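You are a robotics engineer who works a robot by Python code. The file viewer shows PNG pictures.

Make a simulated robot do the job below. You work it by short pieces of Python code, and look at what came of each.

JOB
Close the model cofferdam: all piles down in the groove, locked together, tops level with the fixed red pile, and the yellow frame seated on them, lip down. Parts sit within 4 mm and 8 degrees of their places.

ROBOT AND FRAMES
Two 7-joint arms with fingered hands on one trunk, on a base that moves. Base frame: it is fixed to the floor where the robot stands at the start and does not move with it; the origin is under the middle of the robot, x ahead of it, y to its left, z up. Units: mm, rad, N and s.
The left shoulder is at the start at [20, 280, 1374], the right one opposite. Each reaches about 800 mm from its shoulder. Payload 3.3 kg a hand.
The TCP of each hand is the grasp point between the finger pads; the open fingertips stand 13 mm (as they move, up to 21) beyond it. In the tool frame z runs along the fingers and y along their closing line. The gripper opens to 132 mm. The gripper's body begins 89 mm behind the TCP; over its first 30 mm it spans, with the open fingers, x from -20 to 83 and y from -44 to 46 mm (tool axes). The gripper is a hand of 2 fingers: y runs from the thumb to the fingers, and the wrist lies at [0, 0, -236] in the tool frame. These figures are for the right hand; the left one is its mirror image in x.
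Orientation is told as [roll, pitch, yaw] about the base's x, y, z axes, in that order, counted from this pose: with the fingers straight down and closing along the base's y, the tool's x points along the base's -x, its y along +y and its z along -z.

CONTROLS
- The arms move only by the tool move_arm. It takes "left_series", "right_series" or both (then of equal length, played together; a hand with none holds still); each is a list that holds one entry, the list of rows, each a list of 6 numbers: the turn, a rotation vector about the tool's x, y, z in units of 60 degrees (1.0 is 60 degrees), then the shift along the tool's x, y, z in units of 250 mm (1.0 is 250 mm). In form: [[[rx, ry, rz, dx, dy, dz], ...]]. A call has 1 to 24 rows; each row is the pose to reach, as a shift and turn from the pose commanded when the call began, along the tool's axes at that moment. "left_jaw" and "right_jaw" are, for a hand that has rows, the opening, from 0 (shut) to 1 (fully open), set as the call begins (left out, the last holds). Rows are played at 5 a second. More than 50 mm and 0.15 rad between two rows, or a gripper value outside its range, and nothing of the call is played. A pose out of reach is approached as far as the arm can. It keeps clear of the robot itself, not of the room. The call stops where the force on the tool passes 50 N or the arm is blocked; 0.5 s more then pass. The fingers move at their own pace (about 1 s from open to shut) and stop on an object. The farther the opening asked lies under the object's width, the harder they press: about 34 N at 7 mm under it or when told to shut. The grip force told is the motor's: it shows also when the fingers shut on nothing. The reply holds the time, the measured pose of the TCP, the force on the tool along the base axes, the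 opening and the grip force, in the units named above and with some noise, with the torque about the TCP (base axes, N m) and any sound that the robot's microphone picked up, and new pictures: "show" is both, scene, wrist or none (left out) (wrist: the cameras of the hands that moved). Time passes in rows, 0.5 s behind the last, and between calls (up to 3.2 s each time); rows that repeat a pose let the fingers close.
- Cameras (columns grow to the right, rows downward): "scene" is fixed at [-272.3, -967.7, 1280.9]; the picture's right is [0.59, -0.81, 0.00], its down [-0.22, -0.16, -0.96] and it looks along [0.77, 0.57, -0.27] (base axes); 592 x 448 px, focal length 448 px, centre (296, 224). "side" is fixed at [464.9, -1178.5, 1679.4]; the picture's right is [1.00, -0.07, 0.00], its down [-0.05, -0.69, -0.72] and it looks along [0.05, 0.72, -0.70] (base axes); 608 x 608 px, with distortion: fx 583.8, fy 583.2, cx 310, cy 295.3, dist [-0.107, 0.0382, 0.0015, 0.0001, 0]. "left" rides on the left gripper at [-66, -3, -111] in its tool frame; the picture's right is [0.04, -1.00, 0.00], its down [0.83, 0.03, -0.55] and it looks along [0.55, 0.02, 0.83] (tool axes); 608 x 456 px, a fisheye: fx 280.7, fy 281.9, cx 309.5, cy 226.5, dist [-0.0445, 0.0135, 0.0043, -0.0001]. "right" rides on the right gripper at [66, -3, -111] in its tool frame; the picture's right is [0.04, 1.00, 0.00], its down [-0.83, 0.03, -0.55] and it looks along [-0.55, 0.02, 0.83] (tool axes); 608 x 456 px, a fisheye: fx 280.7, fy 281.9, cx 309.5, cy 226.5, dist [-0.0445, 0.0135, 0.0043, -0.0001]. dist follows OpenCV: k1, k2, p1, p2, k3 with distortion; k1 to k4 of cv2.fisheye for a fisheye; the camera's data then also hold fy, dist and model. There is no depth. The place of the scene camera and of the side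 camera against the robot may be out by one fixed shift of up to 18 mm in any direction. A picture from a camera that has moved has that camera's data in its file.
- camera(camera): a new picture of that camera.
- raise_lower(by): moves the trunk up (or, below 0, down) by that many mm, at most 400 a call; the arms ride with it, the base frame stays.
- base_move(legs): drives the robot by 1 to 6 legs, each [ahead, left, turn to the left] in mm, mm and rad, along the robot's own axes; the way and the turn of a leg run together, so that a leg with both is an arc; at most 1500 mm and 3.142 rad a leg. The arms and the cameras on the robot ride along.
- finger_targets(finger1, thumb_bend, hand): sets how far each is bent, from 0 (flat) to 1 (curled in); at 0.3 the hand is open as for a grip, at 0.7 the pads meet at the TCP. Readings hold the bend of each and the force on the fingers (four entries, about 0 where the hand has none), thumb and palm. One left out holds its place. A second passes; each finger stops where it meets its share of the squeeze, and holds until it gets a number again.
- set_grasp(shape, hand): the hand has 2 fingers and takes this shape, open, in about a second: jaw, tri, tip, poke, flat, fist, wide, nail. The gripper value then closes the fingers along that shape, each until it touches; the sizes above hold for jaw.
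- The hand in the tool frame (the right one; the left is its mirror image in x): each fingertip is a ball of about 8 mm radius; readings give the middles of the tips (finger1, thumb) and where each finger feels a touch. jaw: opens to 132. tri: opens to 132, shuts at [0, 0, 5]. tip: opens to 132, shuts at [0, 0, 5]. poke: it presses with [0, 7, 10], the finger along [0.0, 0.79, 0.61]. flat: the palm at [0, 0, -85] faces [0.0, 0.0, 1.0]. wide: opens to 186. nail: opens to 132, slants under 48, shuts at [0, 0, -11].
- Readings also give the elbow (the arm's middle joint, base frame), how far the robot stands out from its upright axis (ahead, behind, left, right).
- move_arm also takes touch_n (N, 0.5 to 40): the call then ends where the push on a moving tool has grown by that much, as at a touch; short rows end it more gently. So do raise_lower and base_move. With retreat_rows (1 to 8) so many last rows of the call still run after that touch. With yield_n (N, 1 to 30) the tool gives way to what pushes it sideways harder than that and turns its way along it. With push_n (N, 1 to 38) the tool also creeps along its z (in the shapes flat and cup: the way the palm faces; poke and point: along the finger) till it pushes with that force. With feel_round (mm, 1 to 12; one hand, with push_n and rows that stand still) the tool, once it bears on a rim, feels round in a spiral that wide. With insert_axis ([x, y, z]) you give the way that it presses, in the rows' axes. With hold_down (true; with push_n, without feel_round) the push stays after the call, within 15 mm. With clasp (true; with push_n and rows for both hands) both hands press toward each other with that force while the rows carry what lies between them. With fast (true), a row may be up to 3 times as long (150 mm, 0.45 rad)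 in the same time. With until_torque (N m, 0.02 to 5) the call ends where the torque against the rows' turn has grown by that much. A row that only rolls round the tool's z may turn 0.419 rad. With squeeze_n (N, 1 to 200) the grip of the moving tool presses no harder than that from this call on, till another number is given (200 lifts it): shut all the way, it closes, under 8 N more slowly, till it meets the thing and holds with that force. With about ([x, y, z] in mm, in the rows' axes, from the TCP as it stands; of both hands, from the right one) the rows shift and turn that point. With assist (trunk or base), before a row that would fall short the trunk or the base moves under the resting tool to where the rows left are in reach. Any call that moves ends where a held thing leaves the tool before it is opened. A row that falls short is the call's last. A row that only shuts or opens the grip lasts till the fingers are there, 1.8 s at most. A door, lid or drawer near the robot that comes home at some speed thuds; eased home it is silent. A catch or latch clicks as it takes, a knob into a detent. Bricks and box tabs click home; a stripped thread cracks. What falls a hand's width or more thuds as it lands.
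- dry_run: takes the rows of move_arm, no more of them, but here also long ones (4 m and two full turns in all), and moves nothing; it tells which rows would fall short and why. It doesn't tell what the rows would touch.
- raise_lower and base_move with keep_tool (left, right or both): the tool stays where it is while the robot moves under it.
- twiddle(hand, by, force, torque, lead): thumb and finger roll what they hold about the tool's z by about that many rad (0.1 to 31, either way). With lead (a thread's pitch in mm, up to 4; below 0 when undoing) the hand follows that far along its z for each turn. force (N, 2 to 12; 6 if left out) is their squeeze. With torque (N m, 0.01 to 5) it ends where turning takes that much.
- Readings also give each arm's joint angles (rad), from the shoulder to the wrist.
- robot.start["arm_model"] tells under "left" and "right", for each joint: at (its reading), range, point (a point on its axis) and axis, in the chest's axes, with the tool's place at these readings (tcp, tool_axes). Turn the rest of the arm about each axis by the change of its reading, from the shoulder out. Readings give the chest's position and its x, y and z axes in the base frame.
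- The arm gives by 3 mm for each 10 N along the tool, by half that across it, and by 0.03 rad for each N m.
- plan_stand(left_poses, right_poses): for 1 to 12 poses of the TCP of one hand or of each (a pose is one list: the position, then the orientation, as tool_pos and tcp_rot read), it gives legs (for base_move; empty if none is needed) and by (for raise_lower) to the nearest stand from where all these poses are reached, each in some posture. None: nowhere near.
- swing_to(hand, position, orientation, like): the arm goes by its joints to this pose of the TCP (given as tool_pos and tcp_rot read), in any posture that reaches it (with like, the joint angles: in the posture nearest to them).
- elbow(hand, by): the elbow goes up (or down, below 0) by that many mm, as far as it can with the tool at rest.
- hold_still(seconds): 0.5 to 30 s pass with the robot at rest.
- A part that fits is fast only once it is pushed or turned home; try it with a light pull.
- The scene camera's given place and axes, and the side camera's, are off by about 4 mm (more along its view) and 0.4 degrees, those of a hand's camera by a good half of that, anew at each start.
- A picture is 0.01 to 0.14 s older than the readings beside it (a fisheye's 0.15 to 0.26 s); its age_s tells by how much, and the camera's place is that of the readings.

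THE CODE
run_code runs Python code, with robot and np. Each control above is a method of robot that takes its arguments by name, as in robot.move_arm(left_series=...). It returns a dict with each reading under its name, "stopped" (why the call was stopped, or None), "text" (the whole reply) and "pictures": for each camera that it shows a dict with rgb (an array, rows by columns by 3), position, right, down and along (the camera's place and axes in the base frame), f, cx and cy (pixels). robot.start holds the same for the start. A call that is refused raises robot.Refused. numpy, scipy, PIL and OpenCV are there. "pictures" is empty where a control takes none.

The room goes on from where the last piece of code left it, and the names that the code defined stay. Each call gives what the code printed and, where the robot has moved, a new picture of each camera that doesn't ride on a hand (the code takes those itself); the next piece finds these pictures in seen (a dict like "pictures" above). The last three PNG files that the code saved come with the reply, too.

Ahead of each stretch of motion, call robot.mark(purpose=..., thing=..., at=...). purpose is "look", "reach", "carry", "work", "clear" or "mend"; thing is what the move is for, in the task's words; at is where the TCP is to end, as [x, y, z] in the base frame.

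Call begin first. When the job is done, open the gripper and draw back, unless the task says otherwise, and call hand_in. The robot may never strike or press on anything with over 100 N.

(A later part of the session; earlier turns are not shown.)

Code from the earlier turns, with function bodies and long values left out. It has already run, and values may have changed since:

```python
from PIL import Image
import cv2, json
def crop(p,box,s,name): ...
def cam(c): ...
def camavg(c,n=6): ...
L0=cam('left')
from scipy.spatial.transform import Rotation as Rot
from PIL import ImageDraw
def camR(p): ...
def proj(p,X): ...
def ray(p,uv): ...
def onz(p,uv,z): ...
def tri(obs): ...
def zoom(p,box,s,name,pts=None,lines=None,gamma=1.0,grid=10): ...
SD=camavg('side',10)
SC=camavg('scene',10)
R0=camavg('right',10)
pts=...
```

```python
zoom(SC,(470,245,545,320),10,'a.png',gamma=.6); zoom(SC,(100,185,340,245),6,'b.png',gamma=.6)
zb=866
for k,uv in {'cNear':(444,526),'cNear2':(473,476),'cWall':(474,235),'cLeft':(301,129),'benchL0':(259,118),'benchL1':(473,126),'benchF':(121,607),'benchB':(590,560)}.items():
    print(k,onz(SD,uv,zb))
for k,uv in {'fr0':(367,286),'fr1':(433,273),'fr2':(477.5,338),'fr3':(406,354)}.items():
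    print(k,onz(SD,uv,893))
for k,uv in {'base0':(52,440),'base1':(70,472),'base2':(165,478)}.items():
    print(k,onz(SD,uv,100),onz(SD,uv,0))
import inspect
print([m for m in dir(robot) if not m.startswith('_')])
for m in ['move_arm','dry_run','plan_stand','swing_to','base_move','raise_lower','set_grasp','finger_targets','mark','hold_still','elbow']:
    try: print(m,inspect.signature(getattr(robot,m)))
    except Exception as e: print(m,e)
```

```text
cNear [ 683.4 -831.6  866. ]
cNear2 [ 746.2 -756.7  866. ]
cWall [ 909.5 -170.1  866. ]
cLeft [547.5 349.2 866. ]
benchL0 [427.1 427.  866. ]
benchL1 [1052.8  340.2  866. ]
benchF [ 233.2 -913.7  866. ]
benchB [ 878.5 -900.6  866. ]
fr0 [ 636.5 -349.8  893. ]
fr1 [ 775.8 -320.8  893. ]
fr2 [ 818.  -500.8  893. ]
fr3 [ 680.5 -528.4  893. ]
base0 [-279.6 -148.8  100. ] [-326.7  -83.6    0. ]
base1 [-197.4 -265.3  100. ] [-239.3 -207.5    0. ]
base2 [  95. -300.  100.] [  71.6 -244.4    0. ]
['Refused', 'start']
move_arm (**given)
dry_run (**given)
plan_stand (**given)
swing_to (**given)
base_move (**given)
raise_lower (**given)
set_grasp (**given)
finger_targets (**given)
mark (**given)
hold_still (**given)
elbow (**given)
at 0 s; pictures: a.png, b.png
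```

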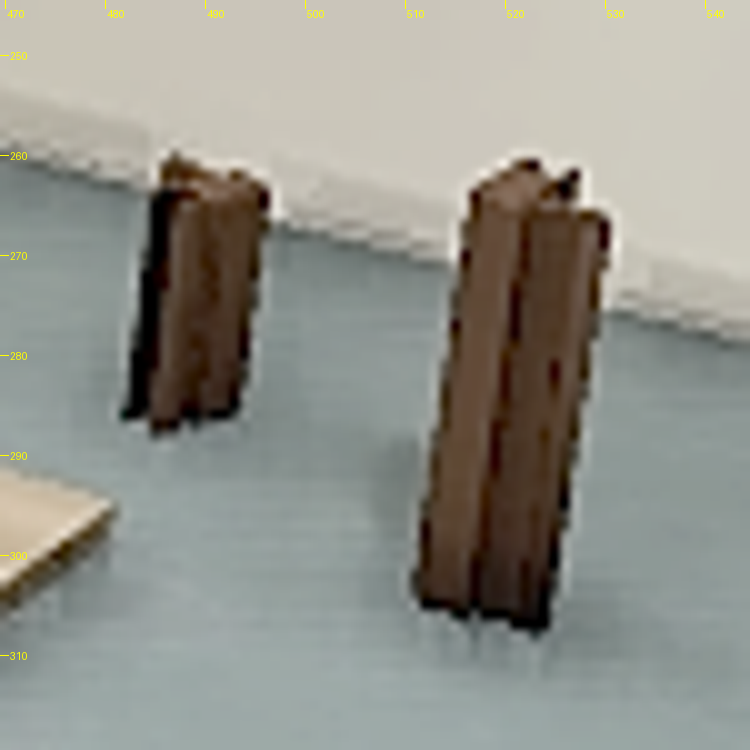

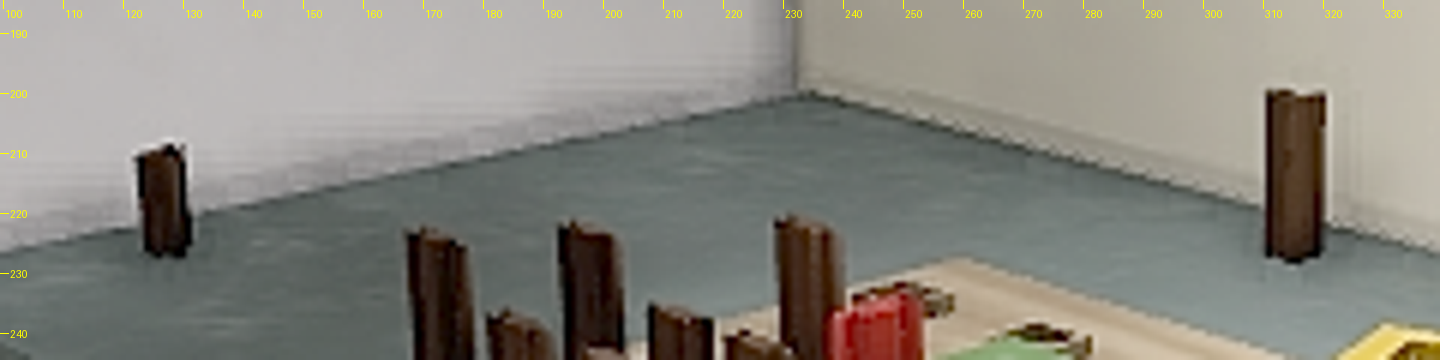

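```python
SD_=camavg('side',3); L0=camavg('left',3)
zoom(SD_,(0,0,304,500),3,'a.png',gamma=.8,grid=20); zoom(SC,(0,0,296,448),3,'b.png',gamma=.8,grid=20)
for uv in [(335,85),(333,130),(335,183),(440,100),(425,87),(345,82)]:
    print('L',uv,onz(L0,uv,100),onz(L0,uv,200))
for uv in [(345,60),(360,82),(440,93),(457,88)]:
    print('R',uv,onz(R0,uv,100),onz(R0,uv,200))
yb=-0.145
for name,hand,poses in [('bed','right',[[360,-440,960,0,0,yb+1.57],[520,-300,1080,0,0,yb+1.57],[520,-470,960,0,0,yb]]),
   ('cNear','right',[[683,-831,950,0,0,0],[746,-757,915,0,0,0]]),
   ('cWall','right',[[909,-170,950,0,0,1.5]]),('cWall','left',[[909,-170,950,0,0,1.5]]),
   ('cLeft','left',[[547,349,915,0,0,1.5]]),('frame','right',[[728,-425,890,0,0,0]])]:
    try:
        r=robot.plan_stand(**{hand+'_poses':poses}); print(name,hand,r['text'] if isinstance(r,dict) else r)
    except Exception as e: print(name,hand,'ERR',e)
```

```text
L (335, 85) [234.2 232.5 100. ] [242.3 240.8 200. ]
L (333, 130) [ 16.9 245.6 100. ] [ 41.8 252.9 200. ]
L (335, 183) [-260.2  237.7  100. ] [-213.9  245.6  200. ]
L (440, 100) [ 190.8 -286.2  100. ] [ 202.3 -237.7  200. ]
L (425, 87) [ 247.7 -200.3  100. ] [ 254.8 -158.4  200. ]
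L (345, 82) [248.6 187.1 100. ] [255.6 198.9 200. ]
R (345, 60) [ 161.7 -238.2  100. ] [ 163.9 -250.4  200. ]
R (360, 82) [ 253.5 -168.4  100. ] [ 248.1 -186.4  200. ]
R (440, 93) [244.8 209.  100. ] [240.2 159.8 200. ]
R (457, 88) [201.7 295.6 100. ] [200.6 239.2 200. ]
bed right legs: [[75.0, 0.0, 0.0], [0.0, 0.0, 0.262]]
by: 0.0
cNear right legs: [[0.0, -525.0, 0.0], [0.0, 0.0, 1.047]]
by: -200.0
cWall right legs: None
by: None
cWall left legs: None
by: None
cLeft left legs: [[75.0, 0.0, 0.0], [0.0, 0.0, -0.262]]
by: 0.0
frame right legs: [[0.0, -300.0, 0.0], [0.0, 0.0, 1.047]]
by: -200.0
at 0 s; pictures: scene, side, a.png, b.png
```

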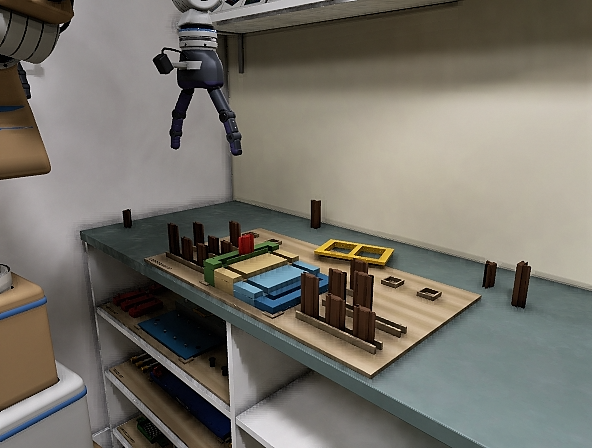

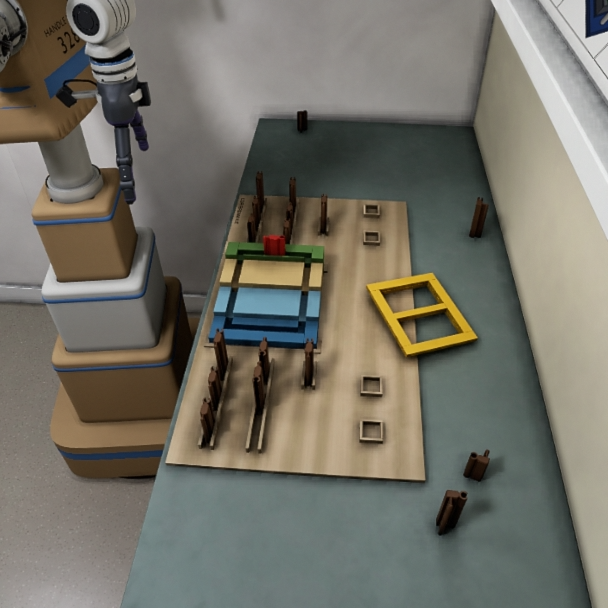

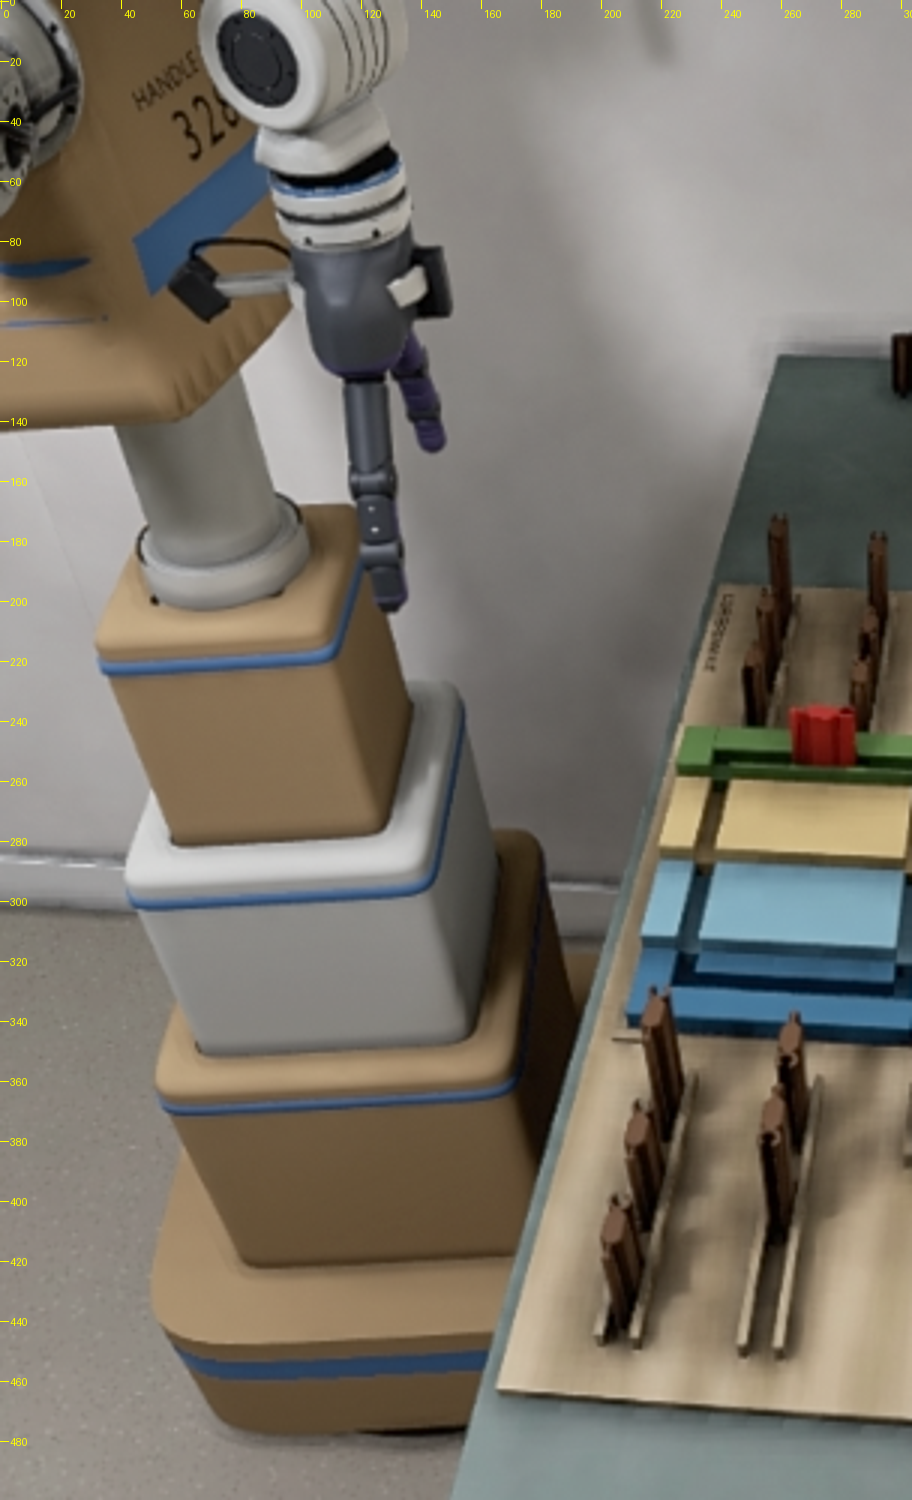

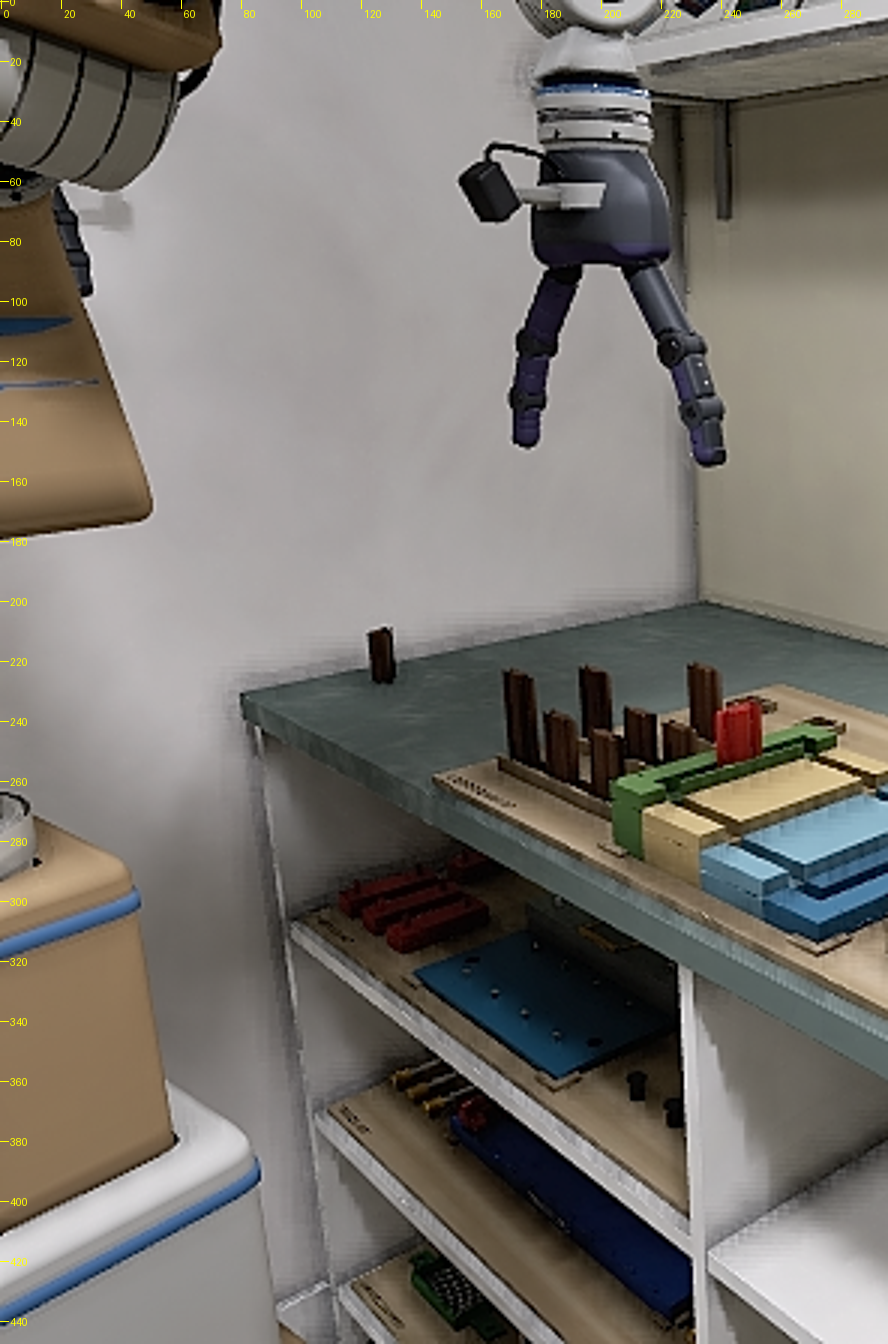

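```python
def ortho(p,z,x0,x1,y0,y1,s,Rm=np.eye(2),org=(0,0),gamma=1.):
    # image right = +x(local), up = +y(local)
    xs=np.arange(x0,x1,1/s); ys=np.arange(y1,y0,-1/s)
    X,Y=np.meshgrid(xs,ys); Q=np.stack([X.ravel(),Y.ravel()],1)@Rm.T+np.array(org)
    uv=proj(p,np.c_[Q,np.full(len(Q),z)]).astype(np.float32)
    a=cv2.remap(p['rgb'],uv[:,0].reshape(X.shape),uv[:,1].reshape(X.shape),cv2.INTER_CUBIC)
    if gamma!=1: a=(255*(a/255.)**gamma).astype(np.uint8)
    return a
def grid(a,x0,x1,y0,y1,s,step,col=(255,255,0),full=True):
    im=Image.fromarray(a); d=ImageDraw.Draw(im)
    for x in np.arange(np.ceil(x0/step)*step,x1,step):
        d.line([(x-x0)*s,0,(x-x0)*s,im.height if full else 8],fill=col); d.text(((x-x0)*s+2,2),'%g'%x,fill=col)
    for y in np.arange(np.ceil(y0/step)*step,y1,step):
        d.line([0,(y1-y)*s,im.width if full else 8,(y1-y)*s],fill=col); d.text((2,(y1-y)*s+2),'%g'%y,fill=col)
    return im
for z,n in [(150,'a.png'),(220,'b.png')]:
    ims=[np.array(grid(ortho(p,z,-350,400,-350,350,.7,gamma=.7),-350,400,-350,350,.7,100)) for p in (L0,R0,SD)]
    Image.fromarray(np.hstack(ims)).save(n)
Image.fromarray(np.hstack([np.array(grid(ortho(p,0,-100,700,-1000,500,.7,gamma=.7),-100,700,-1000,500,.7,100)) for p in (L0,R0)])).save('c.png')
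```

```text
at 0 s; pictures: a.png, b.png, c.png
```

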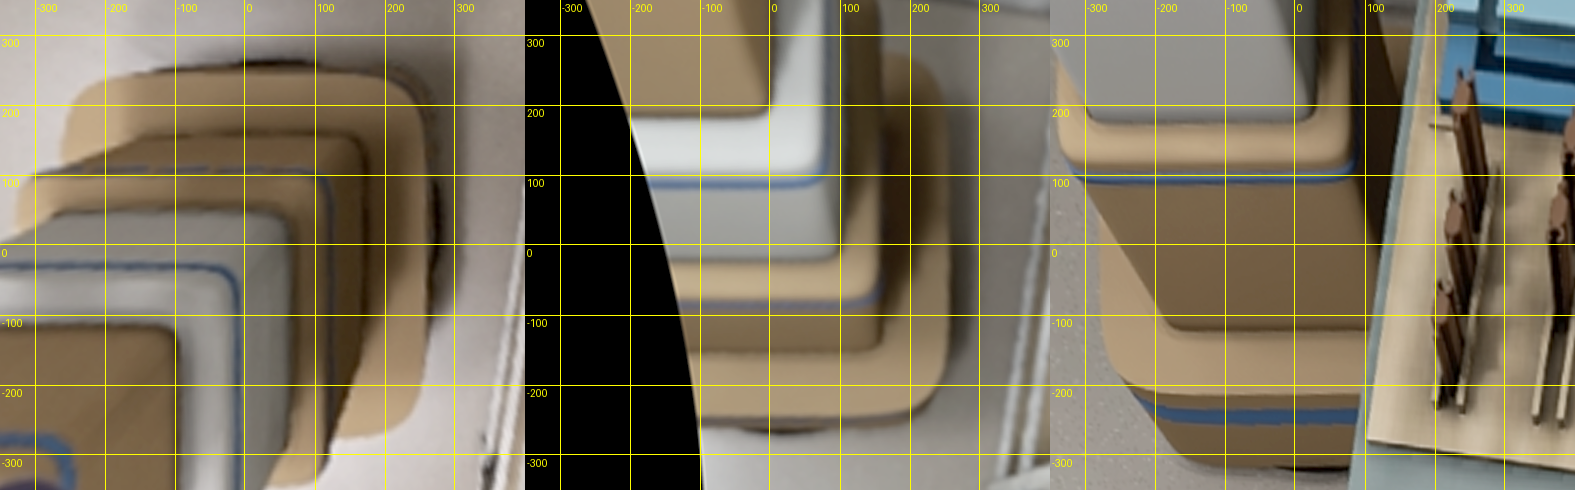

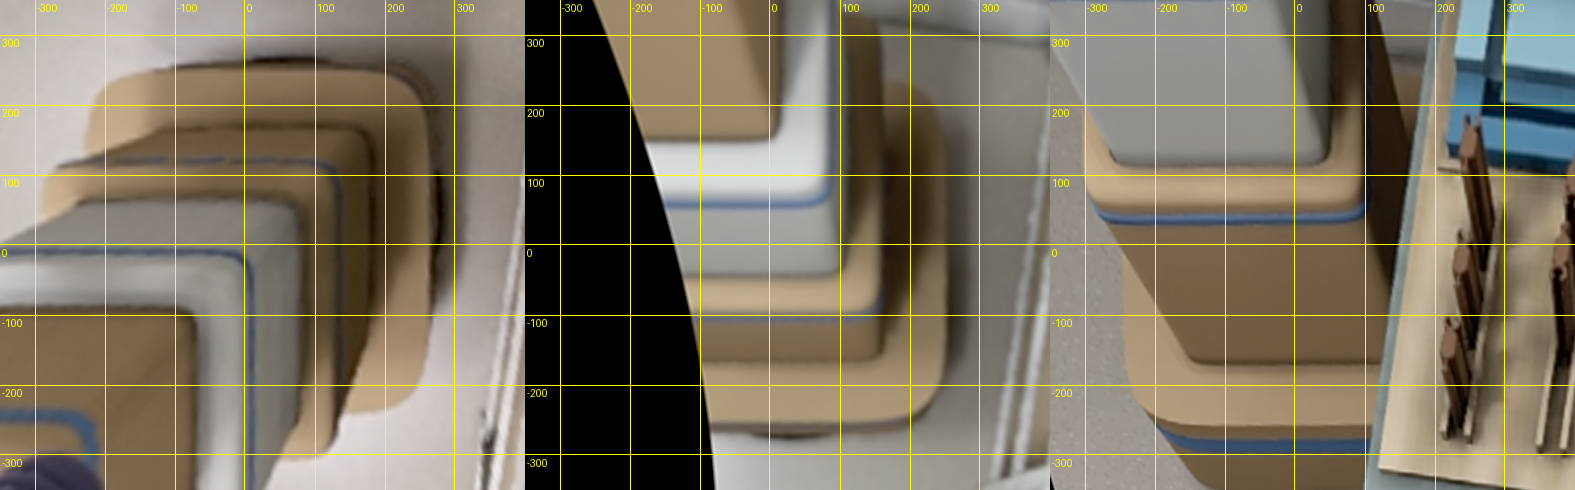

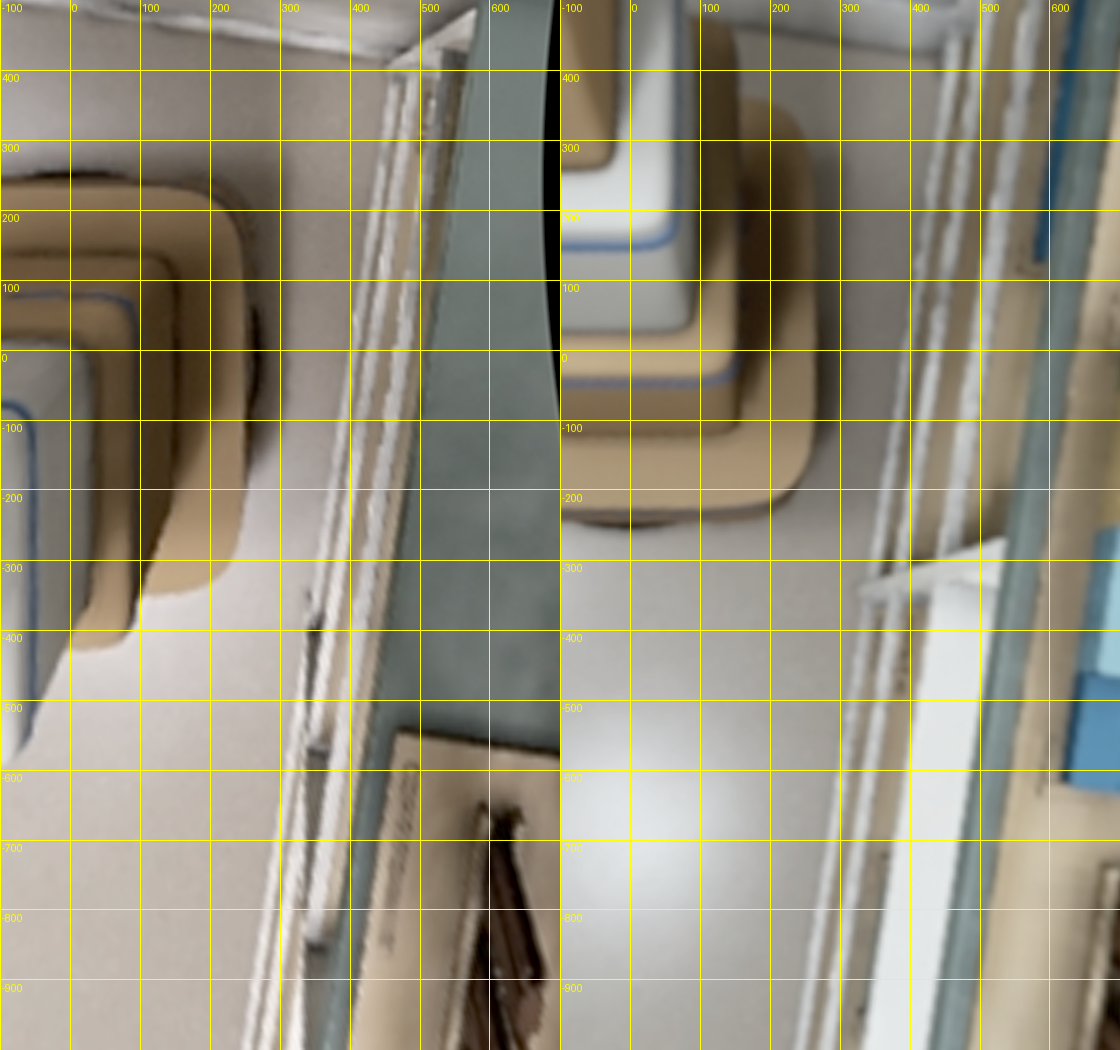

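```python
AM=robot.start['arm_model']
def fk(hand,q,full=False):
    m=AM[hand]; R=np.eye(3); t=np.zeros(3); P=[];A=[]
    for i in range(7):
        a=np.array(m['axis'][i]); a=a/np.linalg.norm(a); p=np.array(m['point'][i])
        P.append(R@p+t); A.append(R@a)
        Ri=Rot.from_rotvec(a*(q[i]-m['at'][i])).as_matrix()
        t=R@(p-Ri@p)+t; R=R@Ri
    pos=R@np.array(m['tcp'])+t; Rt=R@np.array(m['tool_axes']).T
    return (pos,Rt,np.array(P),np.array(A)) if full else (pos,Rt)
R00=np.diag([-1.,1,-1])
def rpy2R(r): return Rot.from_euler('xyz',r).as_matrix()@R00
def R2rpy(R): return Rot.from_matrix(R@R00.T).as_euler('xyz')
def ik(hand,pos,R,q0,margin=0.05,iters=80,wnull=0.0):
    m=AM[hand]; lo=np.array(m['range'])[:,0]+margin; hi=np.array(m['range'])[:,1]-margin
    q=np.clip(np.array(q0,float),lo,hi)
    for it in range(iters):
        p,Rt,P,A=fk(hand,q,True)
        e=np.r_[(pos-p)/300,Rot.from_matrix(R@Rt.T).as_rotvec()]
        if np.linalg.norm(e)<1e-4: break
        J=np.vstack([np.cross(A,p-P).T/300,A.T])
        free=np.ones(7,bool)
        for k in range(3):
            Jf=J*free; dq=Jf.T@np.linalg.solve(Jf@Jf.T+1e-3*np.eye(6),e)
            bad=((q<=lo+1e-9)&(dq<0))|((q>=hi-1e-9)&(dq>0))
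            if not (bad&free).any(): break
            free&=~bad
        dq*=min(1,0.4/max(1e-9,np.abs(dq).max())); q=np.clip(q+dq,lo,hi)
    p,Rt=fk(hand,q)
    return q,np.linalg.norm(pos-p),np.linalg.norm(Rot.from_matrix(R@Rt.T).as_rotvec())
TH=-0.145
def B2W(u,v): return np.array([u*np.cos(TH)-v*np.sin(TH),u*np.sin(TH)+v*np.cos(TH)])
def W2B(x,y): return np.array([x*np.cos(TH)+y*np.sin(TH),-x*np.sin(TH)+y*np.cos(TH)])
def Rz(a): return Rot.from_euler('z',a).as_matrix()
rng=np.random.default_rng(0)
def multi_ik(hand,stand,pb,Rb,n=25,margin=.05):
    # stand: u,v,heading(bench),chest z ; pose in bench frame
    c=np.array([stand[0],stand[1],stand[3]]); Rc=Rz(stand[2])
    pos=Rc.T@(np.array(pb)-c); R=Rc.T@Rb; rg=np.array(AM[hand]['range']); out=[]
    for i in range(n):
        q,e,a=ik(hand,pos,R,rng.uniform(rg[:,0],rg[:,1]),margin)
        out.append((e+300*a,q))
    out.sort(key=lambda t:t[0]); return out
np.set_printoptions(precision=2)
for k,o in {'cWall top':[(SD,(479,201)),(SC,(315,200.5)),(R0,(371,369))],'cWall bot':[(SD,(473,235)),(SC,(315,227)),(R0,(369,346))],
 'cLeft top':[(SD,(301,111)),(SC,(126,209.5)),(R0,(556,265))],'cNear top':[(SD,(451,493.5)),(SC,(521,263))],'cNear2 top':[(SD,(482,459)),(SC,(491.5,263))]}.items():
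    X,r=tri(o); print(k,X,W2B(*X[:2]),r)
for u in (880,900,920,940):
    o=multi_ik('right',(85,-54,np.pi/2,1195),(u,-37,955),rpy2R([0,0,np.pi/2]),12,.02); print(u,o[0])
for sh in [[(SD,(492,0)),None]]: pass
print(onz(SD,(492,0),1400),onz(SD,(607,190),1400),onz(SD,(492,0),1500),onz(SD,(607,190),1500))
print(onz(SC,(215,26),1400),onz(SC,(215,26),1500),onz(SC,(400,0),1500),onz(SC,(400,0),1400))
```

```text
cWall top [ 896.85 -181.54  958.04] [913.67 -50.05] [array([-1.2,  3.8]), array([-0.2,  0.2]), array([1.3, 2.6])]
cWall bot [ 904.11 -177.19  867.48] [920.22 -44.7 ] [array([-0.3,  1.5]), array([-0.4, -0. ]), array([0.3, 1. ])]
cLeft top [546.86 324.96 924.85] [494.17 400.57] [array([0.1, 3.1]), array([ 0.8, -0.2]), array([2.6, 1. ])]
cNear top [ 677.63 -829.35  958.99] [ 790.35 -722.74] [array([0.1, 1.2]), array([-0.7, -0.5])]
cNear2 top [ 747.14 -760.87  921.82] [ 849.24 -644.93] [array([0.1, 0.7]), array([-0.4, -0.3])]
880 (np.float64(0.0026441270410440883), array([ 1.9 ,  1.71, -0.27,  0.06, -1.27, -1.63, -2.01]))
900 (np.float64(0.00317007061798696), array([-1.1 ,  1.69, -0.38,  0.12, -0.94,  1.46, -0.83]))
920 (np.float64(0.006792001214375216), array([-0.03,  1.8 , -1.51,  0.5 , -0.11,  1.3 , -0.09]))
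940 (np.float64(23.509704639993178), array([ 2.95,  1.6 , -1.36,  0.05,  0.14, -1.57,  2.98]))
[ 816.79 -246.35 1400.  ] [ 755.16 -775.91 1400.  ] [ 690.84 -579.98 1500.  ] [ 651.27 -920.   1500.  ]
[ 329.74 -347.31 1400.  ] [ 835.24  173.6  1500.  ] [ 809.33 -476.   1500.  ] [ 315.66 -700.42 1400.  ]
at 0 s; pictures: none, as the robot has not moved
```

```python
rk={'a':[(259.1,175.5),(172.8,224)],'b':[(255.1,200.5),(186.2,237.8)],'c':[(250.6,218.8),(201.5,243.7)],'d':[(291.9,181.2),(198.2,222.8)],'e':[(289.5,205.9),(213.2,236.5)],'f':[(286.2,223.8),(225.8,241.2)],'g':[(323.5,198.4),(234.2,222)],
'h':[(217.5,336.9),(309.8,275.3)],'i':[(212.1,376.2),(335.8,297.8)],'j':[(204.2,408.9),(364.5,309)],'k':[(263.1,346.2),(337,270.3)],'l':[(257.5,370.6),(362.3,273.2)],'m':[(308.6,346.5),(359.2,261.2)],'red':[(272.5,236.7),(245.5,234.5)]}
for k,v in rk.items():
    X,r=tri([(SD,v[0]),(SC,v[1])]); print(k,X,W2B(*X[:2]),r)
for k,v in pts.items():
    if v[1]: X,r=tri([(SD,v[0]),(SC,v[1])]); print(k,X,W2B(*X[:2]),r)
a=zoom(cam('left'),(100,170,220,300),6,'a.png',gamma=.7,grid=0); b=zoom(cam('right'),(100,170,220,300),6,'a.png',gamma=.7,grid=0)
Image.fromarray(np.hstack([a,b])).save('a.png')
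zoom(camavg('left',6),(460,0,608,130),9,'b.png',gamma=.6)
```

```text
a [431.32 -54.15 967.04] [434.62   8.74] [array([0.3, 0.9]), array([-0.5, -0.7])]
b [ 420.64 -116.74  943.85] [433.09 -54.74] [array([0.2, 0.7]), array([-0.4, -0.5])]
c [ 411.05 -183.05  943.94] [ 433.18 -121.73] [array([0.2, 0.7]), array([-0.4, -0.5])]
d [504.12 -67.25 956.31] [508.54   6.3 ] [array([0.4, 1.1]), array([-0.6, -0.8])]
e [ 495.65 -130.96  932.79] [509.37 -57.97] [array([0.5, 1.7]), array([-0.9, -1.2])]
f [ 485.21 -189.5   931.77] [ 507.5  -117.41] [array([0.2, 0.6]), array([-0.3, -0.4])]
g [ 568.77 -138.23  955.6 ] [582.78 -54.59] [array([0.3, 1.1]), array([-0.6, -0.7])]
h [ 359.2  -532.62  965.83] [ 432.39 -475.13] [array([0.2, 1. ]), array([-0.6, -0.7])]
i [ 350.3  -594.5   941.44] [ 432.52 -537.64] [array([0.2, 1.1]), array([-0.7, -0.7])]
j [ 340.98 -656.36  941.56] [ 432.24 -600.2 ] [array([0.1, 0.8]), array([-0.6, -0.6])]
k [ 432.94 -547.02  954.64] [ 507.44 -478.72] [array([0.1, 0.5]), array([-0.3, -0.3])]
l [ 424.05 -606.72  966.03] [ 507.26 -539.08] [array([0.1, 0.6]), array([-0.4, -0.4])]
m [ 507.43 -554.13  953.76] [ 582.17 -475.  ] [array([0.3, 1.4]), array([-0.8, -0.8])]
red [ 455.84 -285.17  974.29] [ 492.26 -216.31] [array([0.2, 0.6]), array([-0.3, -0.4])]
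db-- [ 331.28 -465.41  893.  ] [ 395.05 -412.66] [array([0.2, 0.7]), array([-0.5, -0.5])]
g-+ [ 363.98 -240.72  931.05] [ 394.95 -185.6 ] [array([0.3, 0.9]), array([-0.5, -0.7])]
g++ [ 557.5  -272.64  931.93] [ 591.05 -189.22] [array([0.5, 1.8]), array([-0.9, -1.1])]
b-- [ 273.77 -704.76  873.53] [ 372.73 -657.8 ] [array([0. , 1.2]), array([-0.9, -0.9])]
b-+ [377.7    7.19 878.35] [372.7   61.68] [array([0.4, 1. ]), array([-0.6, -0.8])]
b++ [775.06 -48.79 876.05] [773.98  63.72] [array([0.3, 1.1]), array([-0.5, -0.7])]
b+- [ 667.82 -762.75  874.  ] [ 771.02 -658.26] [array([0.2, 1.6]), array([-0.9, -0.7])]
redtop [ 455.84 -285.17  974.29] [ 492.26 -216.31] [array([0.2, 0.6]), array([-0.3, -0.4])]
at 0 s; pictures: a.png, b.png
```

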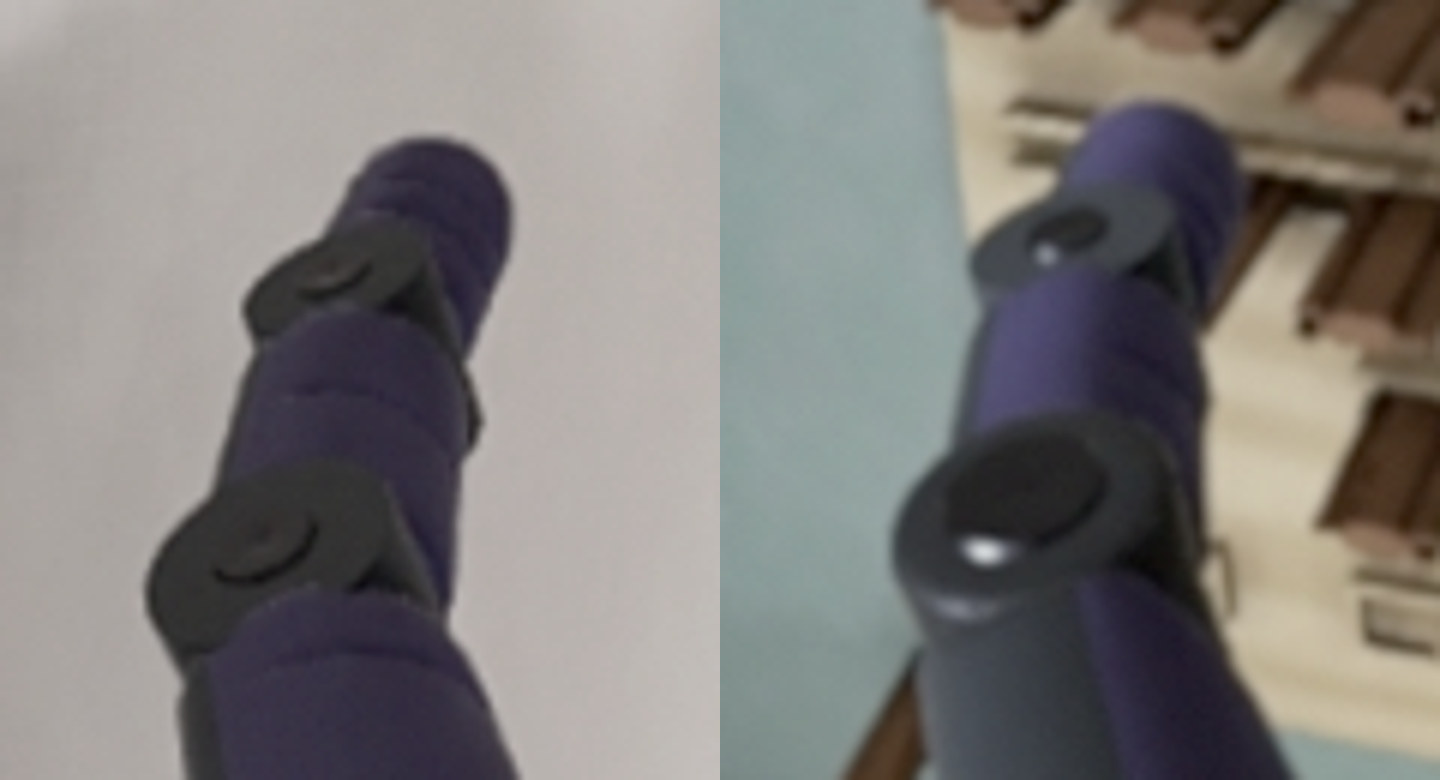

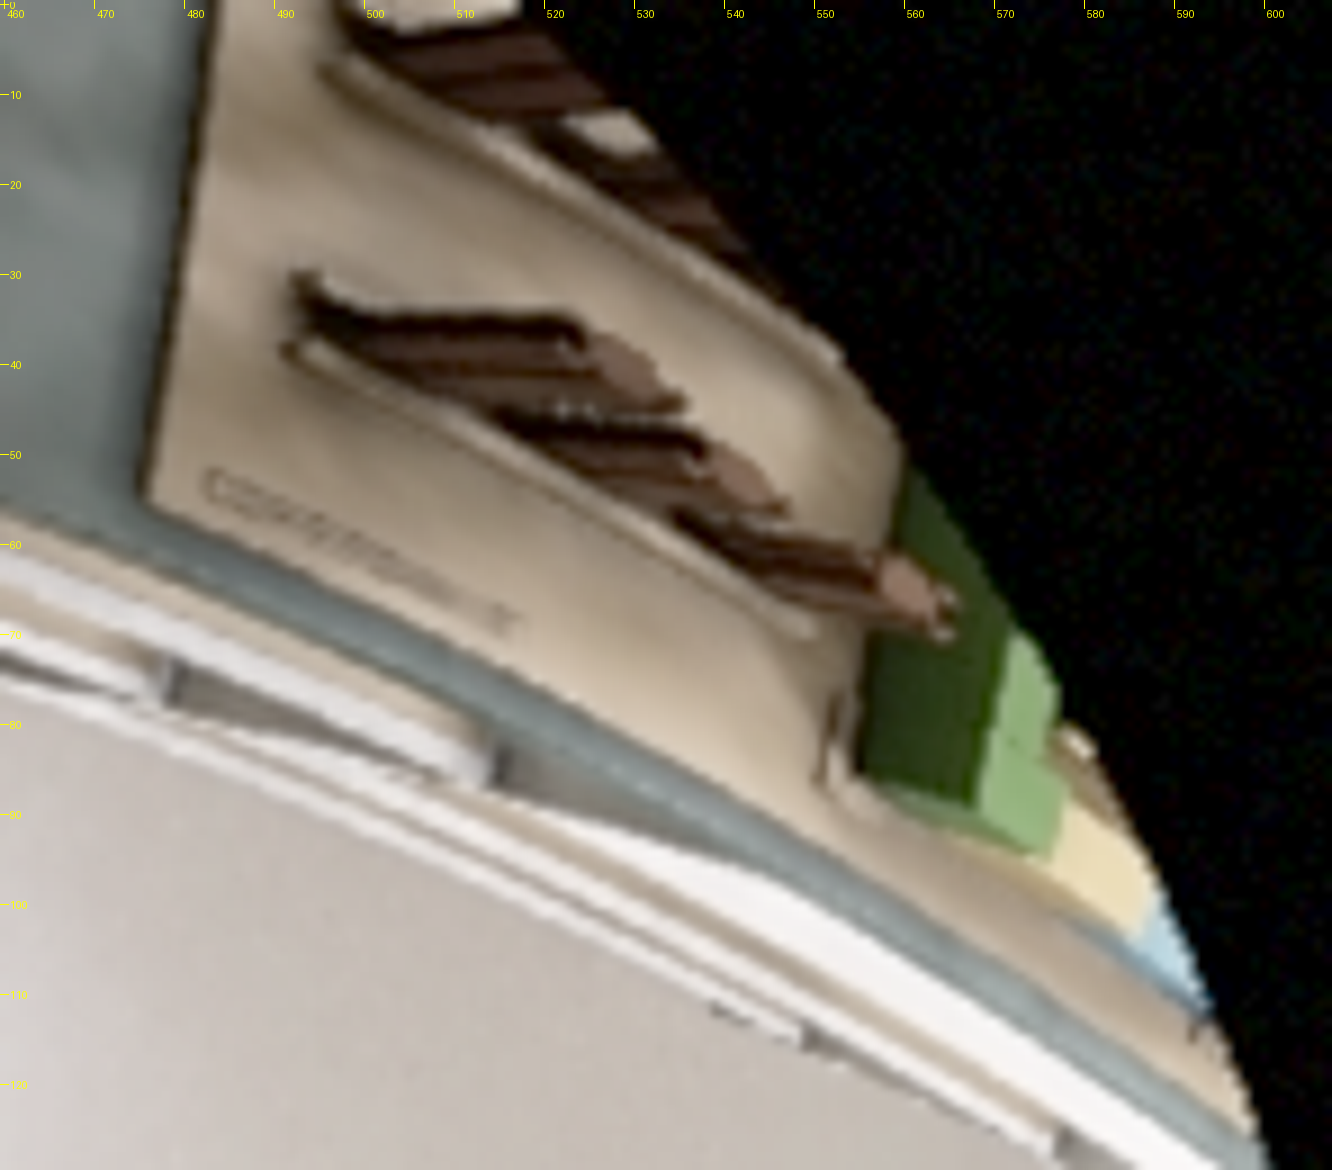

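```python
def row(p0,R0_,p,R): return list(np.r_[Rot.from_matrix(R0_.T@R).as_rotvec()/(np.pi/3),R0_.T@(np.array(p)-p0)/250])
def Rcam(az,hand='right'):
    # tool vertical, camera side pointing at azimuth az
    x=np.array([np.cos(az),np.sin(az),0.])*(1 if hand=='right' else -1); z=np.array([0,0,-1.]); return np.c_[x,np.cross(z,x),z]
st=robot.start
def dry_rel(hand,stand,seq):
    p0=np.array(st[hand+'_tool_pos']); R0_=rpy2R(st[hand+'_tcp_rot']); c0=np.array(st['chest position'])
    c=np.array([stand[0],stand[1],stand[3]]); Rc=Rz(stand[2])
    rows=[row(p0,R0_,Rc.T@(np.array(s[:3])-c)+c0,Rc.T@Rcam(np.radians(s[3]),hand)) for s in seq]
    r=robot.dry_run(**{hand+'_series':[rows]}); return r
A=(85,-70,np.pi/2,1450)
r=dry_rel('right',A,[(508,-117,1020,180),(508,-117,1020,90),(508,-117,925,90),(508,-117,1040,90),(456,-215,1040,0),(456,-215,965,0)])
print(r)
r=dry_rel('right',A,[(433,-55,1020,180),(433,-55,1020,90),(433,-55,935,90),(433,-55,1050,90),(420,-250,1050,90),(420,-250,965,90)])
print(r['text'])
```

```text
{'stopped': None, 'text': 'right hand would fall short: row 1, 2, 3, 4, 5, 6 (row 1: joint 2, 4 at its end (1 is at the shoulder); short by 347.0 mm and 1.379 rad; another posture of the arm reaches the last pose; with assist the robot looks for a place from which the rows are in reach)\nright fingertips at the last pose, as now bent (base frame): [[-214.0, -371.0, 883.0], [-66.0, -371.0, 883.0]]', 'right hand would fall short': 'row 1, 2, 3, 4, 5, 6 (row 1: joint 2, 4 at its end (1 is at the shoulder); short by 347.0 mm and 1.379 rad; another posture of the arm reaches the last pose; with assist the robot looks for a place from which the rows are in reach)', 'right fingertips at the last pose, as now bent (base frame)': [[-214.0, -371.0, 883.0], [-66.0, -371.0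, 883.0]], 'pictures': {}}
right hand would fall short: row 1, 2, 3, 4, 5, 6 (row 1: joint 2, 4 at its end (1 is at the shoulder); short by 306.0 mm and 1.379 rad; another posture of the arm reaches the last pose; with assist the robot looks for a place from which the rows are in reach)
right fingertips at the last pose, as now bent (base frame): [[-175.0, -409.0, 883.0], [-175.0, -261.0, 883.0]]
at 0 s; pictures: scene, side
```

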